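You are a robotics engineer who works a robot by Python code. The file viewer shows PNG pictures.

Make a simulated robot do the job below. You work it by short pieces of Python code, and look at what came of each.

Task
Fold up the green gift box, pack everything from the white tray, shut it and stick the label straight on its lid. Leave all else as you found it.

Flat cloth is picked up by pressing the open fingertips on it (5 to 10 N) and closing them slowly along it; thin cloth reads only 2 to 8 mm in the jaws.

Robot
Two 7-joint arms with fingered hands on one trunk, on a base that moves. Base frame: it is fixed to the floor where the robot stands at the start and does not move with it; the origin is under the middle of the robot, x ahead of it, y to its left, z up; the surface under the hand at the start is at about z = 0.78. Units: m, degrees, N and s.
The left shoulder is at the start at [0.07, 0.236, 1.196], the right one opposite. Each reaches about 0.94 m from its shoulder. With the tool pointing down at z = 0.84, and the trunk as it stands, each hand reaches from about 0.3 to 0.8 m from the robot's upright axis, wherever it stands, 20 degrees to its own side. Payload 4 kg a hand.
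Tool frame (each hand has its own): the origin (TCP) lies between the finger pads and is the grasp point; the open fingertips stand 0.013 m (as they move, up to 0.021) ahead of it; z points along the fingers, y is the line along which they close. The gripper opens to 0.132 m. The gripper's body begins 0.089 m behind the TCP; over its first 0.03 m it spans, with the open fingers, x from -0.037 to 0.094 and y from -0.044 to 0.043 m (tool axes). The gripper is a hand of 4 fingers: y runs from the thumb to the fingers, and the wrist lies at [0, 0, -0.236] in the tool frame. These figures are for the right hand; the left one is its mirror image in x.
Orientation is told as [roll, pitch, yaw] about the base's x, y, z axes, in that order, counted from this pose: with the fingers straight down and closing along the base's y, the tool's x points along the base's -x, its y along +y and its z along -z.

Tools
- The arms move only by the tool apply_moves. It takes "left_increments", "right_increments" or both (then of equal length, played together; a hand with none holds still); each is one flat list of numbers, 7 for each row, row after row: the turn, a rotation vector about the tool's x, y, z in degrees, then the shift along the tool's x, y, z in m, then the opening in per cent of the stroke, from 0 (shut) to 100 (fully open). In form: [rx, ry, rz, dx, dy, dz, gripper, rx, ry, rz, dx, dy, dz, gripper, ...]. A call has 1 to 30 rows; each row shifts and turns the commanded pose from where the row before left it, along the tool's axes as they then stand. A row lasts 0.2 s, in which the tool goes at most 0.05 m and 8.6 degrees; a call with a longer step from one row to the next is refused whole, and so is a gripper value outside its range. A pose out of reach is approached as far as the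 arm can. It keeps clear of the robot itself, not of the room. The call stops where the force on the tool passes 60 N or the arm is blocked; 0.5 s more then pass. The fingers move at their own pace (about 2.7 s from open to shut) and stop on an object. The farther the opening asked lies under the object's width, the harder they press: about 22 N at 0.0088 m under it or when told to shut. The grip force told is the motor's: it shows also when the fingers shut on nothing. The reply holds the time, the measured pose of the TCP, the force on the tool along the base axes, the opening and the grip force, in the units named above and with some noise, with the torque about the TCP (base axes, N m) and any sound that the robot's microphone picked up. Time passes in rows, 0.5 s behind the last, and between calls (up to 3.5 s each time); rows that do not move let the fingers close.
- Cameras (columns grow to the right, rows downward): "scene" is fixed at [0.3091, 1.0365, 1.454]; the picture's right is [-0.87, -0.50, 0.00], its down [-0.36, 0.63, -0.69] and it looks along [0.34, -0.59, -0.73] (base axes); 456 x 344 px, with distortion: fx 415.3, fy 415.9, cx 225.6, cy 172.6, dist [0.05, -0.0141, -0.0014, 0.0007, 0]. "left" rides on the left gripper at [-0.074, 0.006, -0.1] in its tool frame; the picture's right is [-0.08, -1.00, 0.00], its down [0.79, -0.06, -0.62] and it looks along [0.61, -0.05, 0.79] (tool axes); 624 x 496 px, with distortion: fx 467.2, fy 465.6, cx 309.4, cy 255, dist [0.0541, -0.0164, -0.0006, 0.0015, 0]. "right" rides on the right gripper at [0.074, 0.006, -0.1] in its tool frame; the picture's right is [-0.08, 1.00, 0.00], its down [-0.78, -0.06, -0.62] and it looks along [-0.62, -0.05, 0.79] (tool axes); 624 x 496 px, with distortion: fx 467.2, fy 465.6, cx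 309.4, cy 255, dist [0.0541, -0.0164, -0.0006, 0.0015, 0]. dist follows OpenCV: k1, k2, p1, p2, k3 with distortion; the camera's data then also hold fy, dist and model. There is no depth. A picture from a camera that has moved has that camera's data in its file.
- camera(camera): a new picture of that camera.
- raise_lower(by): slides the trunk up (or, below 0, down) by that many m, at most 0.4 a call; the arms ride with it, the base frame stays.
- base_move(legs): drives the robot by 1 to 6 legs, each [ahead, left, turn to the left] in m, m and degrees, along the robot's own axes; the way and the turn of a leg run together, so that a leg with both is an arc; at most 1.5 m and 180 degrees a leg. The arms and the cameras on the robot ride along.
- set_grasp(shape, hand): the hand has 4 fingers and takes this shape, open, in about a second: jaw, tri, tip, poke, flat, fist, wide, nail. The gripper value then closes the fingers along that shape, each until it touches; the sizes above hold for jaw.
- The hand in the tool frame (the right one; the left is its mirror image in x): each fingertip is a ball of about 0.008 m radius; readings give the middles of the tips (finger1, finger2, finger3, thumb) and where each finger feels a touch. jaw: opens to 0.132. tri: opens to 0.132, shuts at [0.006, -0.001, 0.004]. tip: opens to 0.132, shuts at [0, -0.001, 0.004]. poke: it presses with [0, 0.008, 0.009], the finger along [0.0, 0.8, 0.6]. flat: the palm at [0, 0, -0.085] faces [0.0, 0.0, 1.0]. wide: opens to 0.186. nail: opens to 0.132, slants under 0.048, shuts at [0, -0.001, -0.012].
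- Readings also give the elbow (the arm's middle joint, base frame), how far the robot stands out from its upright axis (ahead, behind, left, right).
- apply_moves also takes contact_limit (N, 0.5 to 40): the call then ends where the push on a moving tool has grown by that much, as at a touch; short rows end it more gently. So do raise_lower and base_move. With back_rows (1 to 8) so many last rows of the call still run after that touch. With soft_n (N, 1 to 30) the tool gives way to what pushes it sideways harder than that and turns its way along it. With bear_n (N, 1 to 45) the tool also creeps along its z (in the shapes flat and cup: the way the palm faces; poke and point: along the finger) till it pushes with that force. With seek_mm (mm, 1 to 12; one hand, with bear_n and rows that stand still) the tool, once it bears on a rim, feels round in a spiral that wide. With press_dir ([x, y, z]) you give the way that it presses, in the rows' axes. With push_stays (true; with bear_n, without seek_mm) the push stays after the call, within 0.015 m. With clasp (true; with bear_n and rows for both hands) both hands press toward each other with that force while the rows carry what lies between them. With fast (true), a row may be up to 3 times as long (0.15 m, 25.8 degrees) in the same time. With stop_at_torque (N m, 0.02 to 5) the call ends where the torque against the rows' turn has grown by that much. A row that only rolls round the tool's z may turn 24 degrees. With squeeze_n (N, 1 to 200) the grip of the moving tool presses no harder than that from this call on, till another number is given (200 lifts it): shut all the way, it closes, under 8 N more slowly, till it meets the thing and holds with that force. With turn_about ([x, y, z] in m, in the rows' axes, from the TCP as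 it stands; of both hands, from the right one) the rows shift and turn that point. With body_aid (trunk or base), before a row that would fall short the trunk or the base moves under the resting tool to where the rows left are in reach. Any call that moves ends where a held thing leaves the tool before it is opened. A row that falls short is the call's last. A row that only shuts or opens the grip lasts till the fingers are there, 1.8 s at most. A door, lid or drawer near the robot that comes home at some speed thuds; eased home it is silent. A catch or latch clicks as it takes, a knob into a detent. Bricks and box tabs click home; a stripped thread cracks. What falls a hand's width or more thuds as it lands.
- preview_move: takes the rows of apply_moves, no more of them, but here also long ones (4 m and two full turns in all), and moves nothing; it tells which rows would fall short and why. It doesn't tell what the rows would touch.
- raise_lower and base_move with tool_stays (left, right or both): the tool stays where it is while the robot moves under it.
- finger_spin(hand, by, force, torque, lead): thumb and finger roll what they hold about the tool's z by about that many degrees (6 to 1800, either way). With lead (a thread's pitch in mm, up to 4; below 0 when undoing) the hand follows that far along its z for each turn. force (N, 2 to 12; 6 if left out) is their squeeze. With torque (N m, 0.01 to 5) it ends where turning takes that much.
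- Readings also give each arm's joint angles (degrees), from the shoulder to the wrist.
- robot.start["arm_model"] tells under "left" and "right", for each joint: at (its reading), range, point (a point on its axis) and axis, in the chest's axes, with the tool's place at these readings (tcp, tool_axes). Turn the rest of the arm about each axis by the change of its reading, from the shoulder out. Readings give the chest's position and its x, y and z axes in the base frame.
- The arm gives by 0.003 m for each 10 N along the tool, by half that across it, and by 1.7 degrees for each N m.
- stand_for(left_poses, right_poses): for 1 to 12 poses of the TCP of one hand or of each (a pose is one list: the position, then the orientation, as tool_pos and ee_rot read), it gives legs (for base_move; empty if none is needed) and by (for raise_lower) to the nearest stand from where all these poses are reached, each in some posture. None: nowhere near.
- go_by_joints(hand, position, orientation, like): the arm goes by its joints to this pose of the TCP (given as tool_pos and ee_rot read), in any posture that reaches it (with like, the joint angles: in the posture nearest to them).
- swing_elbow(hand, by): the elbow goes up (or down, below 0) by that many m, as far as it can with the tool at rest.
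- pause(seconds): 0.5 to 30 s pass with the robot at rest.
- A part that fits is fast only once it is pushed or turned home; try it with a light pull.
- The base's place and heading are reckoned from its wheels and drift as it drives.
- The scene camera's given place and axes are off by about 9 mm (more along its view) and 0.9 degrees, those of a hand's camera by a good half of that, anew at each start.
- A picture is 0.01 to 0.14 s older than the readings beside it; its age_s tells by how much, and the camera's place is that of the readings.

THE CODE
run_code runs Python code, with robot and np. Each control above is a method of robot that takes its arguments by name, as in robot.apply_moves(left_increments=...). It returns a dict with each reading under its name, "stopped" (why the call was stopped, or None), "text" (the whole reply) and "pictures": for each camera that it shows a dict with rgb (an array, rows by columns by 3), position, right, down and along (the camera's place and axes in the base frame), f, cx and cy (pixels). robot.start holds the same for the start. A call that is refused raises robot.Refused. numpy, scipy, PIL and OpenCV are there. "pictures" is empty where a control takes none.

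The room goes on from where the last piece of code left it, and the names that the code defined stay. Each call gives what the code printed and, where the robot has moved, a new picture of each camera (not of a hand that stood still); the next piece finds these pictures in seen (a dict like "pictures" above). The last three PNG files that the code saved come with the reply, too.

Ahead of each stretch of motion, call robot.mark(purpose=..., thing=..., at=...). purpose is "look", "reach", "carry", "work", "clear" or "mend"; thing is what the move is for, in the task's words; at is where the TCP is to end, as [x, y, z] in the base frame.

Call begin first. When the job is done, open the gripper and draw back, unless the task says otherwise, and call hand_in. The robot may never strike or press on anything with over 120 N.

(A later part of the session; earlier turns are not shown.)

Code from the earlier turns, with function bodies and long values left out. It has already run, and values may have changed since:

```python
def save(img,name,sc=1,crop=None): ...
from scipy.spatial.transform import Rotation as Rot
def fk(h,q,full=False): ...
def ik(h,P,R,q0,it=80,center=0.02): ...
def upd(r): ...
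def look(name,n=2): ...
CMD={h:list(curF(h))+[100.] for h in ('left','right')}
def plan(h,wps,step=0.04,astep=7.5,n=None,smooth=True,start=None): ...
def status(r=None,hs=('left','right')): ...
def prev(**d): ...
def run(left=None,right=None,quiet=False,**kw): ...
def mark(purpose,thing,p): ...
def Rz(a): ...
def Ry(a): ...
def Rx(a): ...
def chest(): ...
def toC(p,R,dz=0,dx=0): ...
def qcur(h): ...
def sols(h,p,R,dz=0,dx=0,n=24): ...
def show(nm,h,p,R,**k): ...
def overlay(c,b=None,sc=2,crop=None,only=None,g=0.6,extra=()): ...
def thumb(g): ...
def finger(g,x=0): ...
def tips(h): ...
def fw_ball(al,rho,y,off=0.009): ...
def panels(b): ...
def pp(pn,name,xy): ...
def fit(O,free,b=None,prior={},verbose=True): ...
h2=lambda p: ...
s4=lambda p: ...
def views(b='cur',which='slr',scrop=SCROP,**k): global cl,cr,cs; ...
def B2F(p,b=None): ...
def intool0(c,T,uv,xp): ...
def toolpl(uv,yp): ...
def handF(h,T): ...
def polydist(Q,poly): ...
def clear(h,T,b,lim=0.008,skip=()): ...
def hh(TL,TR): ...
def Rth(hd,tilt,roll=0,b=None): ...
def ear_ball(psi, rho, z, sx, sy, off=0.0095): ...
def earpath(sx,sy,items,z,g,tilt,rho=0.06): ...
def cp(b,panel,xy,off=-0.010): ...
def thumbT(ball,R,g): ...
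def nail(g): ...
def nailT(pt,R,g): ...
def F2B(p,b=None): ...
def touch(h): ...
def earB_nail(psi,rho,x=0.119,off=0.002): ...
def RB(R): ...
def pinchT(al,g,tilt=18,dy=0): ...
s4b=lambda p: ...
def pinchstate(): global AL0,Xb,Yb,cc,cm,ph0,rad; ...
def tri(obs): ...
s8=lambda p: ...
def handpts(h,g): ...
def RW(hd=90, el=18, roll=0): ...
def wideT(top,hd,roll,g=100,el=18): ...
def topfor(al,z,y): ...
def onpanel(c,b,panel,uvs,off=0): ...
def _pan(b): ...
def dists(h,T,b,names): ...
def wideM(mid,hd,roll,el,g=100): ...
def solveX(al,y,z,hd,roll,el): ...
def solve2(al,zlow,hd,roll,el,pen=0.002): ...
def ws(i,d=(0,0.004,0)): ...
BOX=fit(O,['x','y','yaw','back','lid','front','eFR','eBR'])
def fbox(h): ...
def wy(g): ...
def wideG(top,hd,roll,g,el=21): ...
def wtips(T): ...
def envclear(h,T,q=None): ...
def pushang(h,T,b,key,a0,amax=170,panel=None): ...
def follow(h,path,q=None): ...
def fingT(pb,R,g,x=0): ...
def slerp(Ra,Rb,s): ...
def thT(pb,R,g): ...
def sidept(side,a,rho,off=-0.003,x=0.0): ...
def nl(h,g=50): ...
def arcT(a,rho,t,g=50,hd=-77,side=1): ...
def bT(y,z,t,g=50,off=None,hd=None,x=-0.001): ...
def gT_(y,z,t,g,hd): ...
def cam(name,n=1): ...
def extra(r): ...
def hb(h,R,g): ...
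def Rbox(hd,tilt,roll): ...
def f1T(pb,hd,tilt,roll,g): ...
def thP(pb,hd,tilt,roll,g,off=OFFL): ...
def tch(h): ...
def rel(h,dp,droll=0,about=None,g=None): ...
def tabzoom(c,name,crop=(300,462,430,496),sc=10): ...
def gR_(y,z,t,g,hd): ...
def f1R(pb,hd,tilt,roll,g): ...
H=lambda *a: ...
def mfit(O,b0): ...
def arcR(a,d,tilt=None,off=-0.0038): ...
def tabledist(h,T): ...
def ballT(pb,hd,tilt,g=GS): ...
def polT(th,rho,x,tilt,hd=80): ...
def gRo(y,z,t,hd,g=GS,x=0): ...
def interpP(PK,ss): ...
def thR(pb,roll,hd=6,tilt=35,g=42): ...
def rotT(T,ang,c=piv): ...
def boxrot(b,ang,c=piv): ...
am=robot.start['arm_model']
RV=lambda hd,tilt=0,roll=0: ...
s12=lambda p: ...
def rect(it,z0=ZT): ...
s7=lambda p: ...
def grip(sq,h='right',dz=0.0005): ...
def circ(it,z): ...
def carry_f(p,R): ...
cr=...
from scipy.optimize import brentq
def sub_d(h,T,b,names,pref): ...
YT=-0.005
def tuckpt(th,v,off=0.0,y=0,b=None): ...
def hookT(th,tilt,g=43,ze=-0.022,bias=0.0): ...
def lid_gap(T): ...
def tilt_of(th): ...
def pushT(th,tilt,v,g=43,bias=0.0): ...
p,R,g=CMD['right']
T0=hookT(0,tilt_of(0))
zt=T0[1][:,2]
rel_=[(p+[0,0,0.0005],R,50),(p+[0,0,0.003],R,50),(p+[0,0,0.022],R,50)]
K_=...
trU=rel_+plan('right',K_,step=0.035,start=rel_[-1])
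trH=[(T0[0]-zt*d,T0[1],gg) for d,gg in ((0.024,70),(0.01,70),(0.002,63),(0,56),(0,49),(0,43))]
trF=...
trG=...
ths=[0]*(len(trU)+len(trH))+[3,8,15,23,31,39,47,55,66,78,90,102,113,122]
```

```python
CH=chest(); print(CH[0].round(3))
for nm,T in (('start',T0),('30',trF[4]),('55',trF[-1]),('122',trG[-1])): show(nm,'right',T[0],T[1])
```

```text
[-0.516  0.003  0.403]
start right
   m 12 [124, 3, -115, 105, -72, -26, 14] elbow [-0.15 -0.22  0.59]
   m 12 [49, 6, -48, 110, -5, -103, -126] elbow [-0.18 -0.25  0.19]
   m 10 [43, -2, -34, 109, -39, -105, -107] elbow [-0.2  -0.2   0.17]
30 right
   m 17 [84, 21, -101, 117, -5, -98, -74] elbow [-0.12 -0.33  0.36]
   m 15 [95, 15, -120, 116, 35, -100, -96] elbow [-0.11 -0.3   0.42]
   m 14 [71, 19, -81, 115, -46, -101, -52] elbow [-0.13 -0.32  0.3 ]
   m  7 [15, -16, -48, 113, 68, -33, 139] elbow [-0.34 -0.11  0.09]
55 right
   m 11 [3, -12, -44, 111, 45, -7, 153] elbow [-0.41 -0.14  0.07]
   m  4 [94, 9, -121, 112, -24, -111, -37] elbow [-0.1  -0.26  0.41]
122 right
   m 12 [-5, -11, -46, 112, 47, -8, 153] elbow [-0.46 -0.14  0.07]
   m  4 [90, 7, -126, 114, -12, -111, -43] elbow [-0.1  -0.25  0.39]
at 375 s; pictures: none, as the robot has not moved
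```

```python
def lidframe(b):
    T=panels(b)['Tlid'][:3,:3]; return np.c_[-T[:,2],T[:,1],T[:,0]]   # ex at the lid, ey left, ez up the lid
SG={'left':1,'right':-1}; DK={'left':'dL','right':'dR'}
def flapR(h,al,be,b):
    s=SG[h]; Rb=np.c_[[0,0,-s],[0,s,0],[1,0,0]].astype(float)
    return lidframe(b)@Rz(-s*al)@Ry(be)@Rb
def flappt(h,th,u,d,off,b):
    return (panels(dict(b,**{DK[h]:th}))['T'+DK[h]]@np.array([0.1595+u,SG[h]*(0.1157+d),-off,1]))[:3]
def fhookT(h,th,al,be=0,g=43,ze=-0.012,u=0.10,b=None):
    b=b or BOX; R=flapR(h,al,be,b); P,N=handpts(h,g); m=[i for i,n in enumerate(N) if n.startswith('f2')]
    ys=np.interp(-ze,-P[m,2],P[m,1]-P[m,3]*1.12)
    return (flappt(h,th,u,0.0675,0.002,b)-R@np.array([0,ys,ze]),R,g)
def th_gap(T,b=None):
    Tn=panels(b or BOX)['Tlid']; q=(T[0]+T[1]@thumb(T[2])-Tn[:3,3])@Tn[:3,:3]; return q[2]-0.009,q[1]
def al_of(h,th,**k): return brentq(lambda a:th_gap(fhookT(h,th,a,**k))[0],-50,60)
def fpushT(h,th,al,be,d,g=43,u=0.10,b=None):
    b=b or BOX; R=flapR(h,al,be,b); b_=dict(b,**{DK[h]:th})
    f=lambda o:(flappt(h,th,u,d,o,b)-R@finger(g),R,g); dd=lambda o:sub_d(h,f(o),b_,[DK[h]],'f')[0]
    return f(brentq(dd,0.009,0.04) if dd(0.009)<0 else 0.009)
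def fpinchT(h,th,be,lid,d=0.04,u=0.10,g=0,b=None):
    b=dict(b or BOX,lid=lid); R=flapR(h,90-th,be,b); return (flappt(h,th,u,d,0.001,b)-R@np.array([0,-0.001,0.0045]),R,g)
def flap_seq(h):
    S=[(th,0,fhookT(h,th,al_of(h,th))) for th in (0,8,16,24,32,40,48,55)]
    S+=[(th,0,fpushT(h,th,al,be,d,g)) for th,al,be,d,g in ((64,-16,6,0.052,40),(73,-14,13,0.05,34),(82,-11,20,0.047,27),(90,-9,27,0.044,20),(97,-7,34,0.04,13))]
    S+=[(97,l,fpinchT(h,97,34,l)) for l in (0,8,16,24,32,40,46)]
    return S
for th in (0,16,32,48,55): a=al_of('left',th); T=fhookT('left',th,a); print(th,round(a,1),F2B(T[0]).round(3),'thumbY',round(th_gap(T)[1],3))
SL,SR=flap_seq('left'),flap_seq('right')
for (th,l,TL),(_,_,TR) in zip(SL,SR):
    b_=dict(BOX,tuck=58,dL=th,dR=th,lid=l); print(th,l,F2B(TL[0]).round(3),clear('left',TL,b_,0.01),hh(TL,TR))
```

```text
0 20.4 [0.102 0.145 0.175] thumbY 0.108
16 6.4 [0.092 0.144 0.176] thumbY 0.105
32 -7.0 [0.083 0.139 0.177] thumbY 0.101
48 -19.1 [0.076 0.131 0.177] thumbY 0.096
55 -23.8 [0.073 0.127 0.178] thumbY 0.093
0 0 [0.102 0.145 0.175] ['lid:thtip 0i', 'dL:f3dist -0o'] thprox-thprox 197
8 0 [0.097 0.145 0.175] ['lid:thtip 0i', 'dL:f3dist -0o'] thprox-thprox 182
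16 0 [0.092 0.144 0.176] ['lid:thtip 0i', 'dL:f3dist -0o'] thprox-thprox 166
24 0 [0.088 0.142 0.176] ['lid:thtip 0i', 'dL:f3dist -0o'] thprox-thprox 151
32 0 [0.083 0.139 0.177] ['lid:thtip 0i', 'dL:f3dist -0o'] wrist-wrist 125
40 0 [0.079 0.136 0.177] ['lid:thtip 0i', 'dL:f3dist -0o'] wrist-wrist 67
48 0 [0.076 0.131 0.177] ['lid:thtip 1i', 'dL:f3dist -0o'] wrist-wrist 12
55 0 [0.073 0.127 0.178] ['lid:thtip 1i', 'dL:f3dist -0o'] wrist-wrist -32
64 0 [0.066 0.117 0.179] ['dL:f3dist 0o'] wrist-wrist 8
73 0 [0.061 0.111 0.18 ] ['dL:f3dist 0o'] wrist-wrist 15
82 0 [0.058 0.108 0.181] ['dL:f3tip 0o'] wrist-wrist 35
90 0 [0.057 0.105 0.182] ['dL:f3tip -0o'] wrist-wrist 48
97 0 [0.06  0.103 0.182] ['dL:f1tip -0o'] wrist-wrist 62
97 0 [0.058 0.111 0.182] ['dL:f3tip -0o'] wrist-wrist 79
97 8 [0.044 0.111 0.176] ['dL:thtip -0i'] wrist-wrist 79
97 16 [0.03  0.111 0.168] ['dL:thtip -0i'] wrist-wrist 79
97 24 [0.018 0.111 0.159] ['dL:thtip -0i'] wrist-wrist 79
97 32 [0.007 0.111 0.148] ['dL:thtip -0i'] wrist-wrist 79
97 40 [-0.003  0.111  0.136] ['dL:f1tip -0o'] wrist-wrist 79
97 46 [-0.008  0.111  0.126] ['front:f3prox 7o', 'eFL:f3prox 7o', 'sL:f3prox 4o', 'mL:f3prox 5o', 'iL:f3prox 7i', 'dL:thtip -0i'] wrist-wrist 79
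at 375 s; pictures: none, as the robot has not moved
```

```python
def flapR(h,al,be,b,ga=0):
    s=SG[h]; Rb=np.c_[[0,0,-s],[0,s,0],[1,0,0]].astype(float)
    return lidframe(b)@Rz(-s*al)@Rx(-s*ga)@Ry(be)@Rb
def fhookT(h,th,al,be=35,g=40,ze=-0.012,u=0.09,b=None,ga=0):
    b=b or BOX; R=flapR(h,al,be,b,ga); P,N=handpts(h,g); m=[i for i,n in enumerate(N) if n.startswith('f3')]
    ys=np.interp(-ze,-P[m,2],P[m,1]); b_=dict(b,**{DK[h]:th})
    E=flappt(h,th,u,0.0675,0.001,b); dl=R@(P[m[4],:3]-P[m[0],:3]); n=np.cross(dl,lidframe(b)[:,2]); n/=np.linalg.norm(n); n*=np.sign(n@R[:,1])
    return (E+n*0.0098-R@np.array([P[m[0],0],ys,ze]),R,g)
def al_of(h,th,**k): return brentq(lambda a:th_gap(fhookT(h,th,a,**k))[0],-50,70)
for be in (25,35,45):
  for th in (0,16,32,48,55):
    a=al_of('left',th,be=be); T=fhookT('left',th,a,be); TR=fhookT('right',th,a,be); print(be,th,round(a,1),F2B(T[0]).round(3),'thumbY',round(th_gap(T)[1],3),clear('left',T,dict(BOX,tuck=58,dL=th),0.012),hh(T,TR))
```

```text
25 0 29.4 [0.107 0.138 0.18 ] thumbY 0.104 ['lid:thtip 1i', 'dL:f3dist -0o'] thtip-thtip 194
25 16 15.9 [0.099 0.138 0.181] thumbY 0.102 ['lid:thtip 1i', 'dL:f3dist -0o'] thprox-thprox 171
25 32 3.2 [0.091 0.134 0.181] thumbY 0.098 ['lid:thtip 1i', 'dL:f3dist -0o'] thprox-thprox 143
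25 48 -8.2 [0.084 0.128 0.182] thumbY 0.092 ['lid:thtip 1i', 'dL:f3dist -0o'] wrist-wrist 99
25 55 -12.6 [0.081 0.124 0.183] thumbY 0.089 ['lid:thtip 1i', 'dL:f3dist -0o'] wrist-wrist 58
35 0 30.8 [0.108 0.136 0.176] thumbY 0.103 ['lid:thtip 1i', 'dL:f3dist -0o'] thtip-thtip 191
35 16 17.6 [0.1   0.136 0.177] thumbY 0.1 ['lid:thtip 1i', 'dL:f3dist -0o'] thprox-thprox 169
35 32 5.1 [0.092 0.133 0.178] thumbY 0.097 ['lid:thtip 1i', 'dL:f3dist -0o'] thprox-thprox 142
35 48 -6.2 [0.085 0.127 0.178] thumbY 0.091 ['lid:thtip 1i', 'dL:f3dist -0o'] thprox-thprox 115
35 55 -10.5 [0.082 0.123 0.179] thumbY 0.088 ['lid:thtip 1i', 'dL:f3dist -0o'] wrist-wrist 79
45 0 31.8 [0.108 0.135 0.172] thumbY 0.102 ['lid:thtip 1i', 'dL:f3mid -0o'] thprox-thprox 188
45 16 18.7 [0.101 0.135 0.172] thumbY 0.099 ['lid:thtip 1i', 'tuck:palm 7i', 'dL:f3mid -0o'] thprox-thprox 165
45 32 6.4 [0.093 0.132 0.173] thumbY 0.095 ['lid:thtip 1i', 'tuck:palm 0i', 'dL:f3mid -0o'] thprox-thprox 141
45 48 -4.7 [0.086 0.126 0.174] thumbY 0.09 ['lid:thtip 1i', 'tuck:palm -1i', 'dL:f3mid -0o'] thprox-thprox 115
45 55 -8.9 [0.083 0.122 0.174] thumbY 0.086 ['lid:thtip 1i', 'tuck:palm -1i', 'dL:f3mid -0o'] wrist-wrist 96
at 375 s; pictures: none, as the robot has not moved
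```

```python
def flap_seq(h):
    S=[(th,0,fhookT(h,th,al_of(h,th))) for th in (0,8,16,24,32,40,48,55)]
    S+=[(th,0,fpushT(h,th,al,35,d,g)) for th,al,d,g in ((64,-10,0.052,36),(73,-9,0.049,31),(82,-8,0.046,25),(90,-7,0.043,19),(97,-7,0.04,13))]
    S+=[(97,l,fpinchT(h,97,35,l)) for l in (0,8,16,24,32,40,45)]
    return S
SL,SR=flap_seq('left'),flap_seq('right')
LO,HI=np.array(am['right']['range']).T
def fol(h,path,q,dx=0,dz=0):
    out=[]
    for T in path:
        q,e,a=ik(h,*toC(T[0],T[1],dz,dx),q,14,center=0.02); out.append((q,e,a))
    return out
def marg(o): return min(np.min(np.minimum(q-LO,HI-q)) for q,e,a in o), max(e for q,e,a in o)
for dx in (-0.10,-0.16,-0.22):
  for dz in (0,-0.08):
    # right: lifted out of the box, rides back with the base, then goes to the tuck
    q=fol('right',trU[:6],qcur('right'))[-1][0]; st=(trU[5][0]+[dx,0,dz],trU[5][1],70)
    ap=plan('right',[K_[3],K_[4]],start=st,step=0.04)
    o=fol('right',ap+trH+trF+trG,q,dx,dz)
    R2=plan('right',[(trG[-1][0]+[-0.06,-0.03,0.03],slerp(trG[-1][1],SR[0][2][1],0.3),60),(SR[0][2][0]-SR[0][2][1][:,2]*0.06,SR[0][2][1],60)],start=trG[-1])+[s[2] for s in SR]
    o2=fol('right',R2,o[-1][0],dx,dz)
    st=(CMD['left'][0]+[dx,0,dz],CMD['left'][1],0)
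    L2=plan('left',[(SL[0][2][0]-SL[0][2][1][:,2]*0.06,SL[0][2][1],60)],start=st)+[s[2] for s in SL]
    o3=fol('left',L2,qcur('left'),dx,dz)
    print(dx,dz,'tuck',np.round(marg(o),3),o[-7][0].round(),'flapR',np.round(marg(o2),3),o2[-13][0].round(),o2[-1][0].round(),'flapL',np.round(marg(o3),3),o3[-13][0].round(),o3[-1][0].round())
```

```text
-0.1 0 tuck [13.391  0.   ] [  94.    3. -118.   91.  -61.  -96.   -1.] flapR [0.    0.232] [ 113.   13. -121.   96.  -67.  -29.  -85.] [  96.  -23. -147.   95.  -84.  -45.   12.] flapL [5.257 0.   ] [  99.   28. -102.   98.  -70.  -41. -106.] [  87.   21. -130.  110.  -56. -110.  -81.]
-0.1 -0.08 tuck [3.786 0.   ] [  98.    7. -107.   96.  -68.  -94.   -6.] flapR [0.    0.074] [ 115.   16. -109.   95.  -77.  -26.  -90.] [ 113.  -23. -147.  110.  -84.  -40.   12.] flapL [0.    0.105] [ 111.   27. -105.   99.  -74.  -30. -103.] [ 115.  -23. -147.  117.  -84.  -48.   18.]
-0.16 0 tuck [12.538  0.   ] [ 101.   -0. -133.   83.  -24.  -84.  -24.] flapR [0. 0.] [ 100.   15. -105.   80.  -68.  -36. -106.] [  83.   13. -122.   95.  -60. -104.  -83.] flapL [3.829 0.   ] [ 100.   24. -106.   84.  -60.  -35. -116.] [  93.   12. -139.  100.  -54.  -98.  -73.]
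-0.16 -0.08 tuck [14.205  0.   ] [ 107.    3. -124.   88.  -36.  -81.  -21.] flapR [0.    0.079] [ 110.   14. -108.   80.  -71.  -26. -104.] [ 110.  -23. -147.  100.  -84.  -52.   -6.] flapL [6.598 0.   ] [ 109.   23. -105.   84.  -66.  -28. -114.] [ 106.   17. -140.  112.  -34.  -94.  -94.]
-0.22 0 tuck [9.811 0.   ] [  96.   -1. -135.   70.    1.  -74.  -46.] flapR [5.974 0.   ] [  99.   10. -108.   63.  -59.  -30. -117.] [  92.    6. -138.   88.  -28.  -90.  -99.] flapL [0.    0.026] [ 100.   17. -110.   68.  -53.  -27. -124.] [  97.    2. -147.   89.  -50.  -85.  -66.]
-0.22 -0.08 tuck [14.58  0.  ] [ 104.    3. -128.   76.  -10.  -72.  -42.] flapR [7.537 0.   ] [ 108.    9. -109.   63.  -64.  -22. -115.] [  97.   12. -127.   95.  -47.  -90.  -93.] flapL [0.607 0.   ] [ 108.   17. -110.   68.  -58.  -21. -123.] [ 108.    7. -146.   99.  -46.  -83.  -74.]
at 375 s; pictures: none, as the robot has not moved
```

```python
def ikfix(h,P,R,q0,q1,it=30):
    q=np.array(q0,float); q[0]=q1
    for k in range(it):
        p,Rt,pts,axs=fk(h,q,True); e=np.r_[P-p,0.3*Rot.from_matrix(R@Rt.T).as_rotvec()]
        if np.linalg.norm(e)<1e-5: break
        J=np.r_[np.cross(axs,p-pts).T,0.3*axs.T][:,1:]
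        q[1:]+=np.degrees(np.clip(J.T@np.linalg.solve(J@J.T+1e-5*np.eye(6),e),-0.3,0.3))
    return q,np.linalg.norm(e)
def manifold(h,T,dx=0,dz=0,n=60):
    P,R=toC(T[0],T[1],dz,dx); S=sols(h,T[0],T[1],dz,dx,n=6)
    if not S: return None
    out=[]
    for sg in (1,-1):
        q=S[0][1].copy(); v0=None
        for i in range(n):
            p,Rt,pts,axs=fk(h,q,True); J=np.r_[np.cross(axs,p-pts).T,0.3*axs.T]; v=np.linalg.svd(J)[2][-1]
            v*=sg*np.sign(v[0]) if v0 is None else np.sign(v@v0); v0=v; q=q+v*5
            for k in range(2):
                p,Rt,pts,axs=fk(h,q,True); e=np.r_[P-p,0.3*Rot.from_matrix(R@Rt.T).as_rotvec()]; J=np.r_[np.cross(axs,p-pts).T,0.3*axs.T]; q=q+np.degrees(np.linalg.pinv(J)@e)
            m=np.min(np.minimum(q-LO,HI-q))
            if m<-8: break
            out.append((q[0],m,q.copy()))
    out.sort(key=lambda t:t[0]); return out
KP=dict(t0=T0,t55=trF[-1],t122=trG[-1],f0=SR[0][2],f55=SR[7][2],l24=SR[-4][2],l45=SR[-1][2])
for dx,dz in ((-0.15,0),(-0.2,0),(-0.2,0.08),(-0.2,-0.08)):
    print(dx,dz)
    for nm,T in KP.items():
        o=manifold('right',T,dx,dz)
        if o is None: print('  ',nm,None); continue
        q1s=np.array([t[0] for t in o]); ms=np.array([t[1] for t in o])
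        print('  ',nm,' '.join('%d:%s'%(a,'%d'%ms[np.abs(q1s-a)<5].max() if (np.abs(q1s-a)<5).any() else '-') for a in range(10,135,10)))
```

```text
-0.15 0
   t0 10:- 20:- 30:- 40:- 50:- 60:24 70:26 80:19 90:16 100:20 110:24 120:21 130:6
   t55 10:- 20:- 30:-4 40:5 50:15 60:14 70:10 80:14 90:14 100:16 110:0 120:- 130:-
   t122 10:- 20:- 30:0 40:9 50:12 60:9 70:7 80:14 90:20 100:15 110:- 120:- 130:-
   f0 10:- 20:- 30:- 40:15 50:16 60:9 70:-1 80:- 90:- 100:- 110:- 120:- 130:-
   f55 10:- 20:- 30:- 40:2 50:27 60:- 70:- 80:- 90:- 100:- 110:- 120:- 130:-
   l24 10:- 20:- 30:- 40:- 50:- 60:- 70:- 80:31 90:9 100:7 110:10 120:0 130:-
   l45 10:28 20:23 30:11 40:0 50:-7 60:- 70:- 80:- 90:- 100:- 110:- 120:- 130:-
-0.2 0
   t0 10:- 20:- 30:- 40:- 50:- 60:20 70:24 80:25 90:25 100:24 110:21 120:13 130:-
   t55 10:- 20:- 30:- 40:8 50:22 60:25 70:26 80:28 90:21 100:12 110:- 120:- 130:-
   t122 10:- 20:- 30:1 40:15 50:23 60:23 70:29 80:27 90:18 100:14 110:- 120:- 130:-
   f0 10:- 20:- 30:- 40:- 50:25 60:24 70:11 80:0 90:- 100:- 110:- 120:- 130:-
   f55 10:- 20:- 30:- 40:- 50:30 60:9 70:- 80:- 90:- 100:- 110:- 120:- 130:-
   l24 10:- 20:- 30:- 40:- 50:- 60:- 70:0 80:39 90:40 100:29 110:15 120:-4 130:-
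   l45 10:24 20:29 30:23 40:12 50:5 60:-1 70:- 80:- 90:- 100:- 110:- 120:- 130:-
-0.2 0.08
   t0 10:- 20:- 30:- 40:- 50:16 60:25 70:27 80:27 90:26 100:22 110:16 120:- 130:-
   t55 10:- 20:- 30:2 40:19 50:23 60:24 70:24 80:17 90:6 100:- 110:- 120:- 130:-
   t122 10:- 20:-6 30:13 40:23 50:24 60:26 70:25 80:13 90:7 100:- 110:- 120:- 130:-
   f0 10:- 20:- 30:- 40:23 50:34 60:25 70:8 80:-5 90:- 100:- 110:- 120:- 130:-
   f55 10:- 20:- 30:- 40:- 50:- 60:10 70:29 80:30 90:30 100:29 110:7 120:- 130:-
   l24 10:9 20:26 30:32 40:31 50:33 60:26 70:5 80:- 90:- 100:- 110:- 120:- 130:-
   l45 10:23 20:27 30:21 40:12 50:5 60:0 70:1 80:- 90:- 100:- 110:- 120:- 130:-
-0.2 -0.08
   t0 10:- 20:- 30:- 40:- 50:- 60:- 70:18 80:21 90:22 100:20 110:21 120:17 130:4
   t55 10:- 20:- 30:- 40:-4 50:10 60:23 70:28 80:32 90:32 100:25 110:19 120:0 130:-
   t122 10:- 20:- 30:- 40:2 50:14 60:23 70:28 80:34 90:31 100:25 110:18 120:-6 130:-
   f0 10:- 20:- 30:- 40:- 50:- 60:19 70:15 80:3 90:-7 100:- 110:- 120:- 130:-
   f55 10:- 20:- 30:- 40:- 50:- 60:25 70:- 80:- 90:- 100:- 110:- 120:- 130:-
   l24 10:- 20:0 30:20 40:18 50:24 60:36 70:16 80:- 90:- 100:- 110:- 120:- 130:-
   l45 10:17 20:27 30:22 40:14 50:5 60:-1 70:- 80:- 90:- 100:- 110:- 120:- 130:-
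at 375 s; pictures: none, as the robot has not moved
```

```python
mark('clear','round tin',trU[4][0]); r=run(right=trU[:5],quiet=True,squeeze_n=200)
mark('reach','tuck flap of the lid',T0[0]); r=run(right=trU[5:8],quiet=True); print(r['stopped'],extra(r))
views(BOX,'r'); crP=cr
r=upd(robot.base_move(legs=[[-0.18,0,0]],tool_stays='both')); print(r['text'][:1500]); CH=chest(); print(CH[0].round(3)); status(r)
views(BOX,'sr')
```

```text
None []
time_s: 385.6
left_tool_pos: [0.4574, 0.4387, 0.8977]
left_ee_rot: [-17.5, -2.5, 60.3]
left_force: [0.2, 0.2, -0.3]
left_wrist_torque: [0.0, -0.02, 0.03]
left_width: 0.0
left_grasp_force: 22.1
left_shape: jaw
left_fingertips: [[-0.022, -0.0013, 0.0018], [-0.0001, 0.0124, 0.0077], [0.0233, -0.0048, 0.0017], [0.0003, 0.0016, 0.0003]]
left_joint angles: [113.7, 46.2, -122.2, 102.1, -55.2, 7.1, -78.7]
left_elbow: [0.1196, 0.5915, 1.2746]
right_tool_pos: [0.6218, 0.2243, 0.9554]
right_ee_rot: [-23.6, 0.2, 102.7]
right_force: [-0.5, 0.8, -1.0]
right_wrist_torque: [-0.03, -0.01, 0.01]
right_width: 0.0896
right_grasp_force: 0.1
right_shape: jaw
right_fingertips: [[0.0222, 0.0537, 0.0051], [0.0003, 0.0526, 0.0058], [-0.0226, 0.0539, 0.0054], [0.0003, -0.0565, 0.0029]]
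right_joint angles: [112.8, 2.6, -119.7, 70.9, -62.1, 8.0, -17.4]
right_elbow: [0.376, -0.0545, 1.3071]
trunk travel left (down, up): [-0.665, 0.275]
robot x, y, heading: [-0.0677, 0.0569, 14.8]
stands out: [0.773, 0.288, 0.553, 0.306]
chest position: [-0.0616, 0.0619, 1.1858]
chest axes: [[0.9669, 0.2551, -0.0043], [-0.2551, 0.9669, -0.0013], [0.0038, 0.0023, 1.0]]
[-0.696  0.003  0.403]
left p [-0.0973  0.2332  0.1149] err [-0.0023 -0.0018 -0.0001] 0.6deg F [ 0.2  0.1 -0.3] w 0.0 gf 22.1 q [114, 46, -122, 102, -55, 7, -79]
right p [ 0.0061 -0.0164  0.1726] err [-0.0025  0.0014  0.0001] 0.1deg F [-0.3  0.9 -1. ] w 0.0896 gf 0.1 q [113, 3, -120, 71, -62, 8, -17]
t 385.6 stopped None []
at 387 s; pictures: scene, right, s.png, r.png
```

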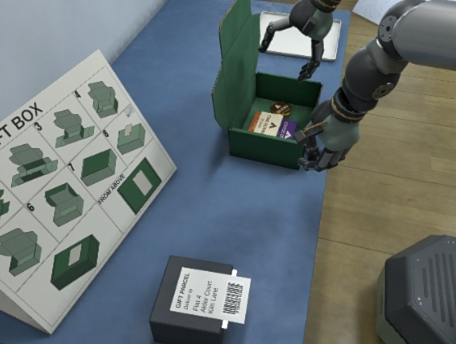

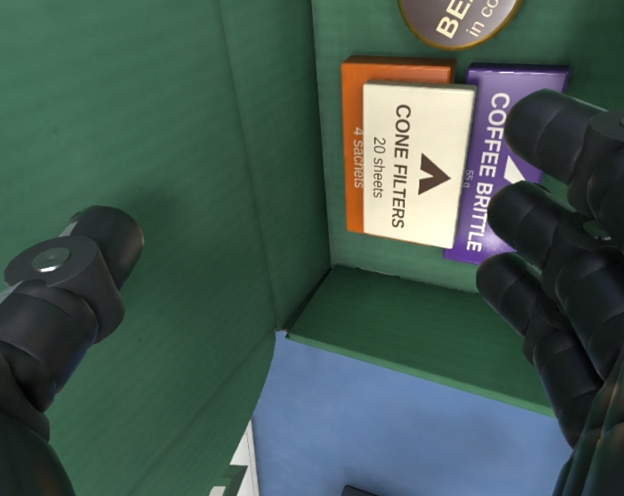

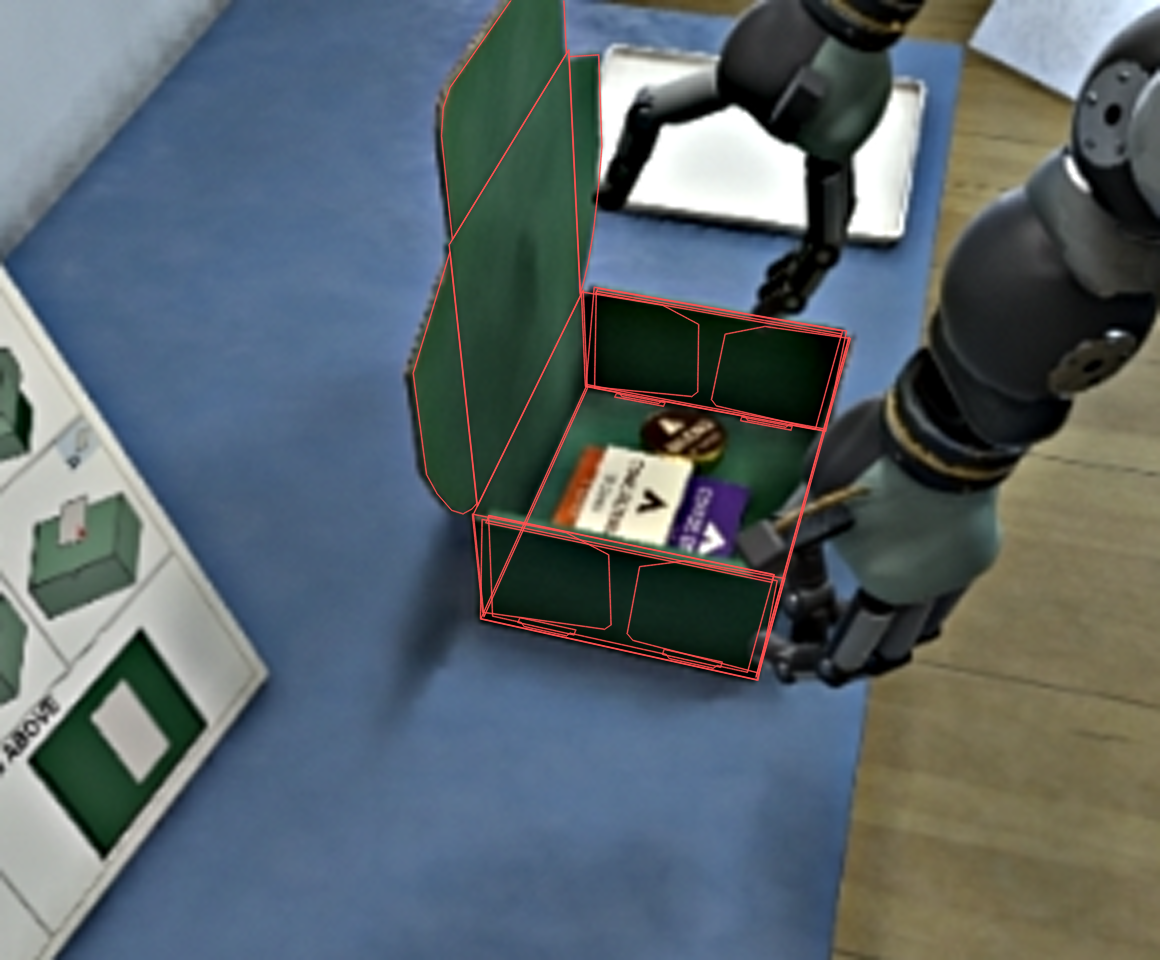

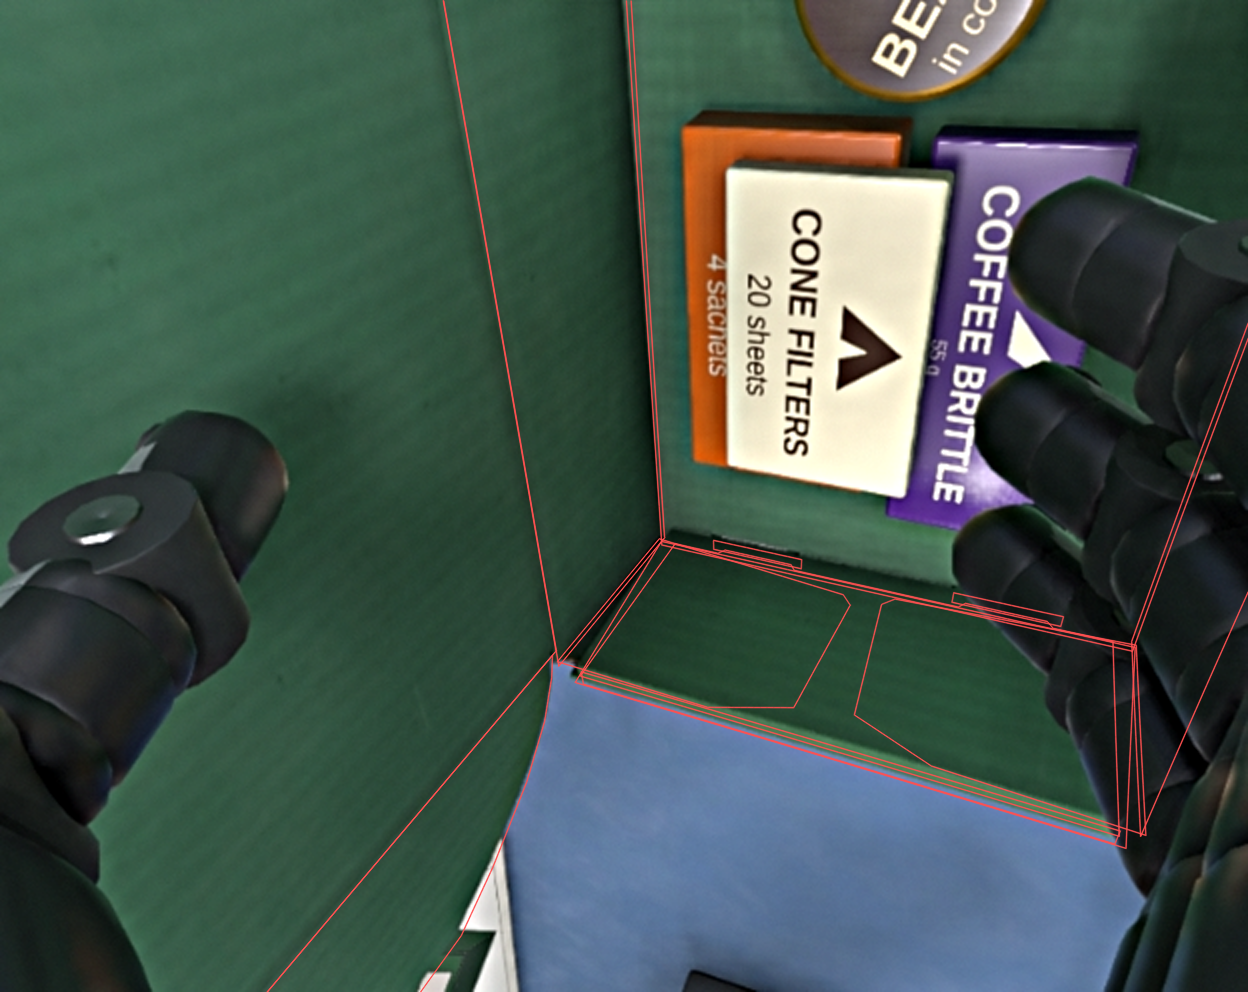

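```python
ap=trU[8:]
full=ap+trH+trF+trG; print(len(full))
for T,(q,e,a) in zip(full,follow('right',full)): print(F2B(T[0]).round(3),q.round().astype(int).tolist(),'%.4f'%e)
prev(right=full)
```

```text
25
[ 0.015 -0.032  0.197] [114, 3, -118, 73, -62, 1, -16] 0.0000
[ 0.024 -0.024  0.223] [115, 4, -116, 76, -63, -7, -14] 0.0000
[ 0.036 -0.017  0.248] [115, 4, -114, 78, -63, -14, -13] 0.0000
[ 0.054 -0.011  0.27 ] [115, 3, -113, 76, -62, -19, -15] 0.0000
[ 0.081 -0.005  0.289] [114, 2, -112, 72, -60, -22, -18] 0.0000
[ 0.096 -0.005  0.279] [111, 1, -111, 68, -59, -24, -22] 0.0000
[ 0.107 -0.005  0.27 ] [108, 1, -110, 64, -58, -25, -26] 0.0000
[ 0.113 -0.005  0.266] [107, 1, -108, 62, -57, -26, -28] 0.0000
[ 0.115 -0.005  0.265] [105, 1, -106, 61, -58, -27, -30] 0.0000
[ 0.115 -0.005  0.265] [104, 2, -104, 61, -58, -28, -32] 0.0000
[ 0.115 -0.005  0.265] [104, 2, -103, 61, -59, -30, -33] 0.0000
[ 0.113 -0.005  0.263] [103, 3, -102, 64, -57, -34, -32] 0.0000
[ 0.111 -0.005  0.262] [101, 5, -102, 69, -55, -41, -32] 0.0000
[ 0.107 -0.005  0.261] [100, 7, -104, 74, -50, -49, -32] 0.0000
[ 0.102 -0.005  0.261] [99, 8, -108, 78, -43, -58, -33] 0.0000
[ 0.097 -0.005  0.259] [99, 8, -113, 81, -34, -65, -35] 0.0000
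[ 0.093 -0.005  0.257] [100, 6, -121, 82, -26, -71, -35] 0.0000
[ 0.089 -0.005  0.254] [101, 3, -128, 81, -19, -76, -34] 0.0000
[ 0.085 -0.005  0.25 ] [100, -1, -135, 79, -14, -81, -32] 0.0000
[ 0.084 -0.005  0.241] [99, -2, -137, 78, -13, -82, -31] 0.0000
[ 0.07  -0.005  0.228] [99, -1, -136, 81, -14, -84, -31] 0.0000
[ 0.06  -0.005  0.213] [98, -1, -134, 82, -15, -84, -31] 0.0000
[ 0.054 -0.005  0.201] [97, 0, -133, 83, -16, -84, -31] 0.0000
[ 0.052 -0.005  0.19 ] [96, 1, -132, 83, -16, -83, -32] 0.0000
[ 0.053 -0.005  0.182] [95, 2, -131, 83, -17, -82, -32] 0.0000
25 rows: every row is in reach
right fingertips at the last pose, as now bent (base frame): [[0.669, 0.247, 0.911], [0.664, 0.27, 0.912], [0.659, 0.292, 0.911], [0.657, 0.268, 1.021]]
at 389 s; pictures: scene
```

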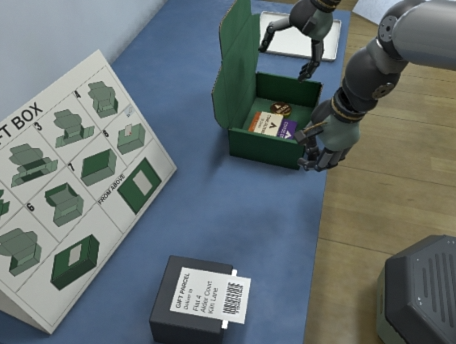

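```python
mark('reach','tuck flap of the lid',T0[0]); r=run(right=ap,quiet=True); status(r,('right',)); views(BOX,'r')
cs=look('scene',4); save(overlay(cs,BOX,5,(190,0,370,180)),'s.png')
```

```text
right p [0.078  0.0161 0.2884] err [-0.0033  0.0008 -0.0007] 0.3deg F [ 0.   0.  -0.2] w 0.0928 gf 0.1 q [120, -1, -122, 75, -56, -17, -11]
t 390.8 stopped None ["right joints allow a turn about the tool's z of: [360.0, -180.0]"]
at 392 s; pictures: scene, right, r.png, s.png
```

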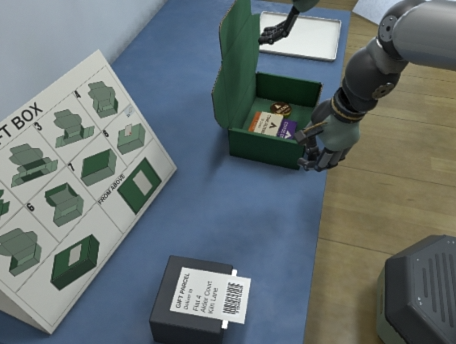

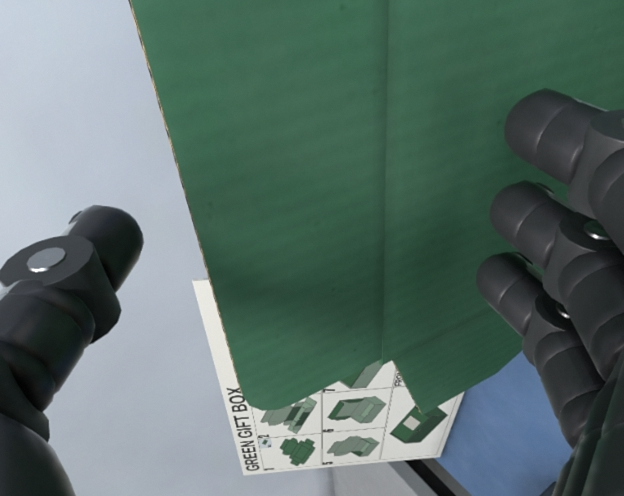

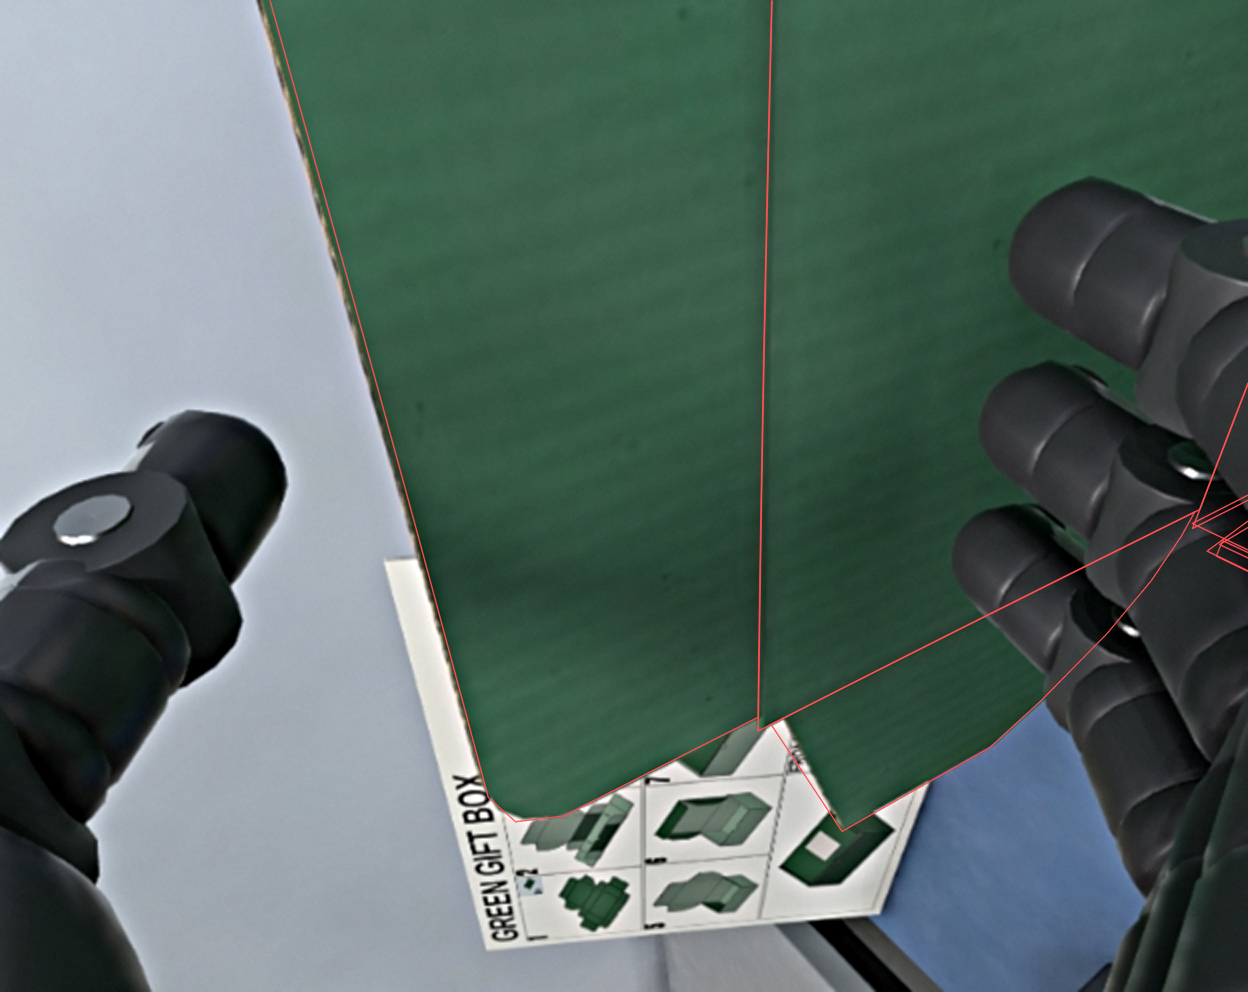

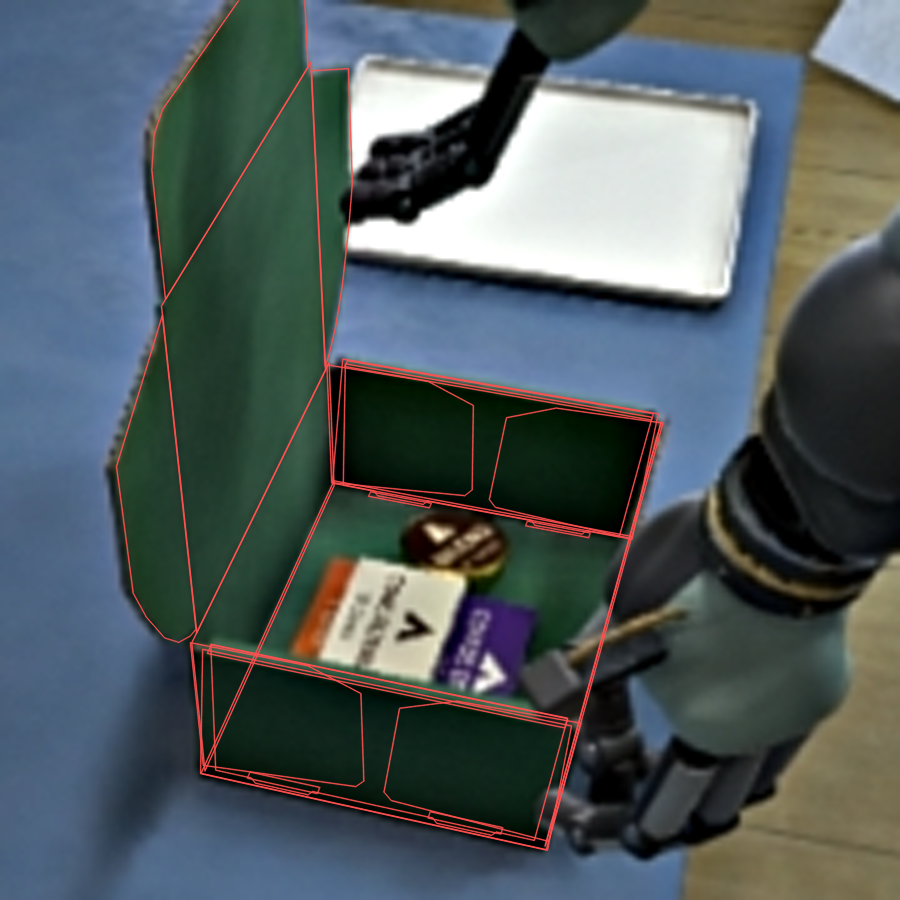

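```python
OT=np.array([0.003,-0.0008,0.0007])
sh=lambda L,o:[(T[0]+o,T[1],T[2]) for T in L]
r=run(right=sh(trH,OT),quiet=True); print(fbox('right'),tch('right'),r['right_width'],r['stopped'])
mark('work','tuck flap of the lid',trG[-1][0])
r=run(right=sh(trF[:4],OT),quiet=True); print(fbox('right'),tch('right'),r['right_width'],r['right_wrist_torque'],r['stopped'],np.round(r['right_joint angles']))
views(dict(BOX,tuck=23),'r'); cs=look('scene',2); save(overlay(cs,dict(BOX,tuck=23),5,(190,0,370,180)),'s.png')
```

```text
[0. 0. 0.] [None, [0.1061, -0.0023, 0.2283], None, [0.1182, -0.006, 0.3073]] 0.0556 None
[-1.4  0.6  5.1] [[0.1042, -0.0318, 0.2238], [0.1054, -0.0108, 0.223], [0.1055, 0.0106, 0.2235], [0.0913, -0.0068, 0.3057]] 0.0587 [-0.19, 0.39, -0.08] None [ 112.   -2. -127.   79.  -48.  -45.   -8.]
at 400 s; pictures: scene, right, r.png, s.png
```

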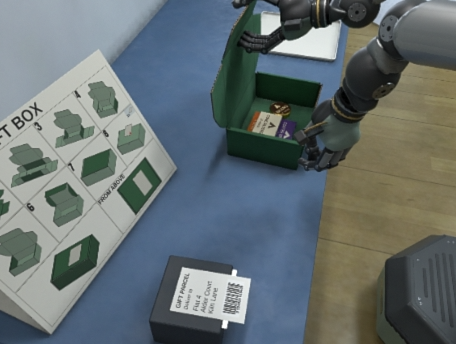

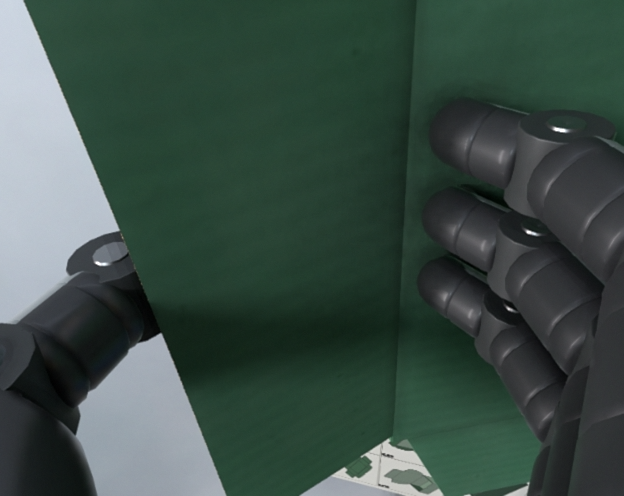

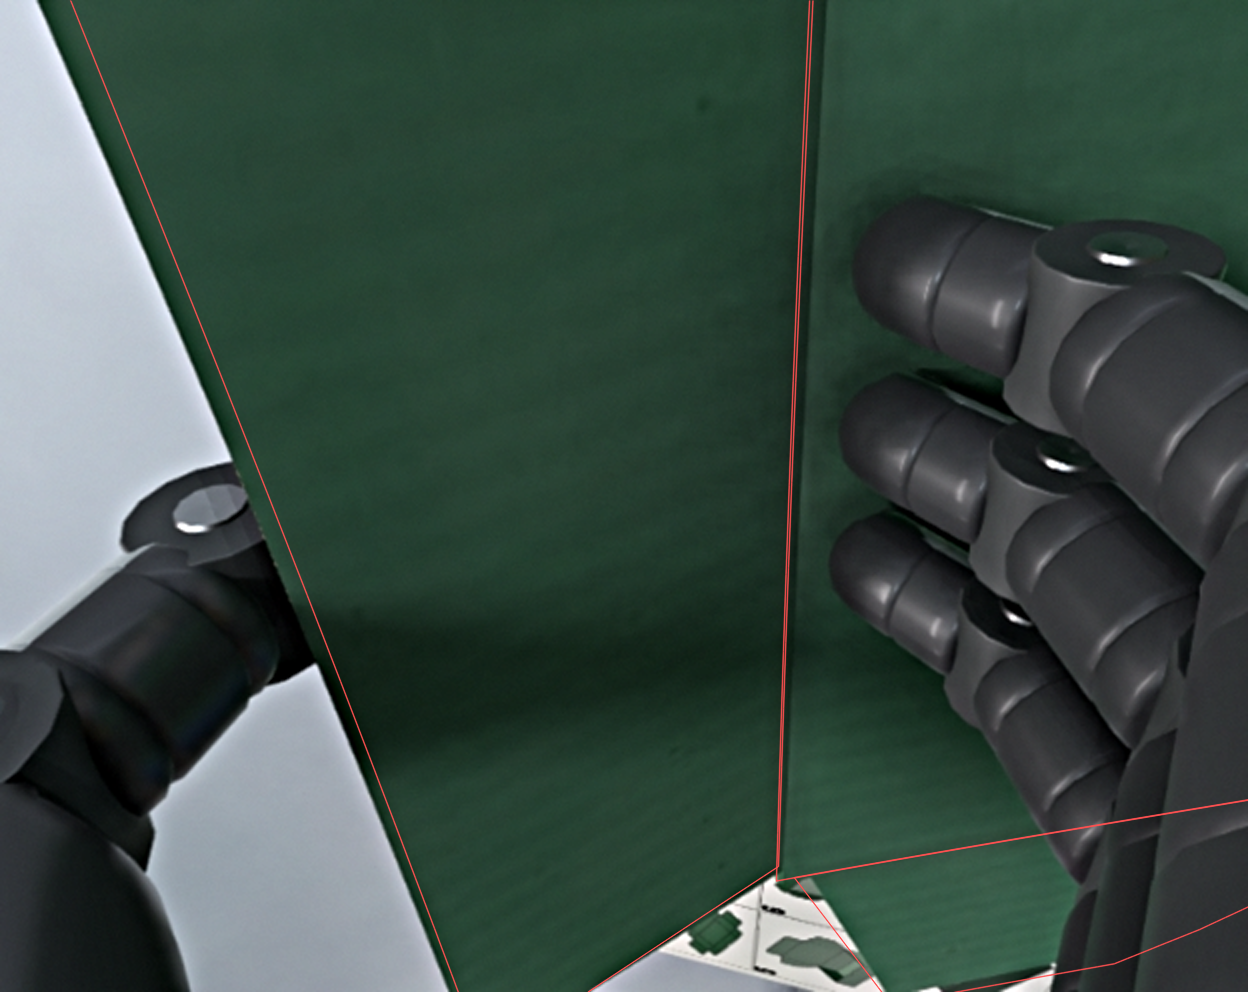

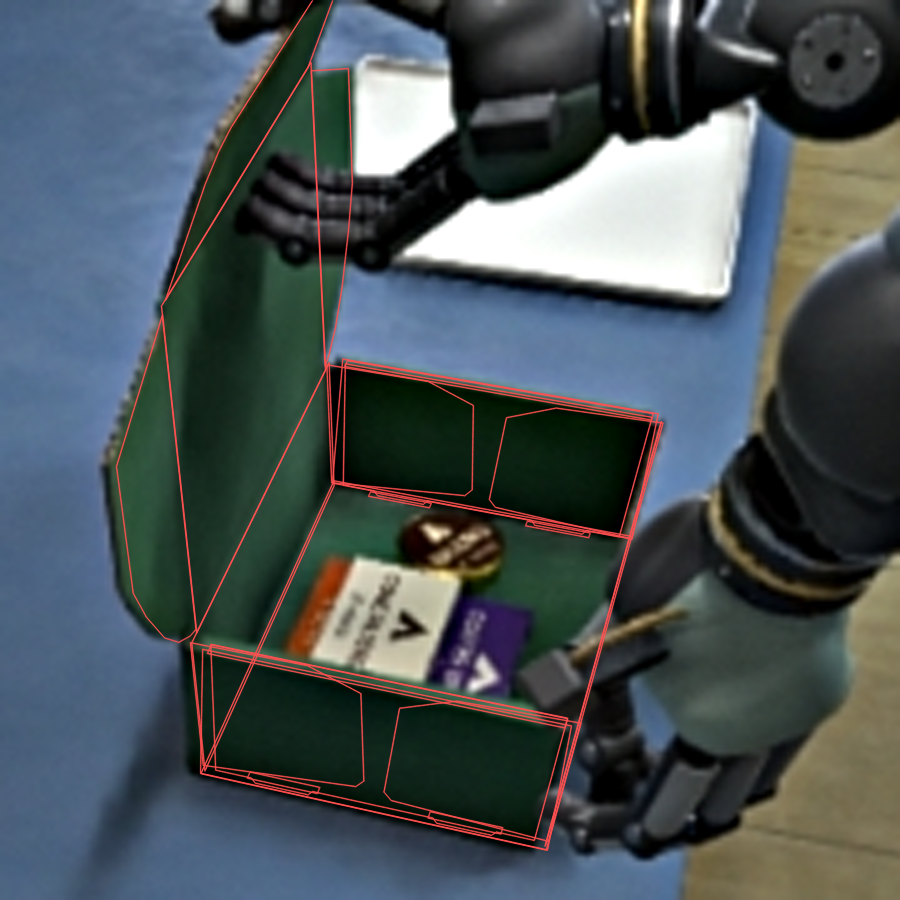

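```python
r=run(right=sh(trF[4:]+trG[:1],OT),quiet=True); print(fbox('right'),tch('right'),r['right_width'],r['right_wrist_torque'],r['stopped'],np.round(r['right_joint angles']))
views(dict(BOX,tuck=64),'r'); cs=look('scene',2); save(overlay(cs,dict(BOX,tuck=64),5,(190,0,370,180)),'s.png')
```

```text
[-1.5 -0.6  5.7] [None, None, None, [0.0551, -0.006, 0.2768]] 0.0577 [-0.02, 0.11, 0.05] None [ 101.   -7. -137.   76.  -40.  -80.   -4.]
at 405 s; pictures: scene, right, r.png, s.png
```

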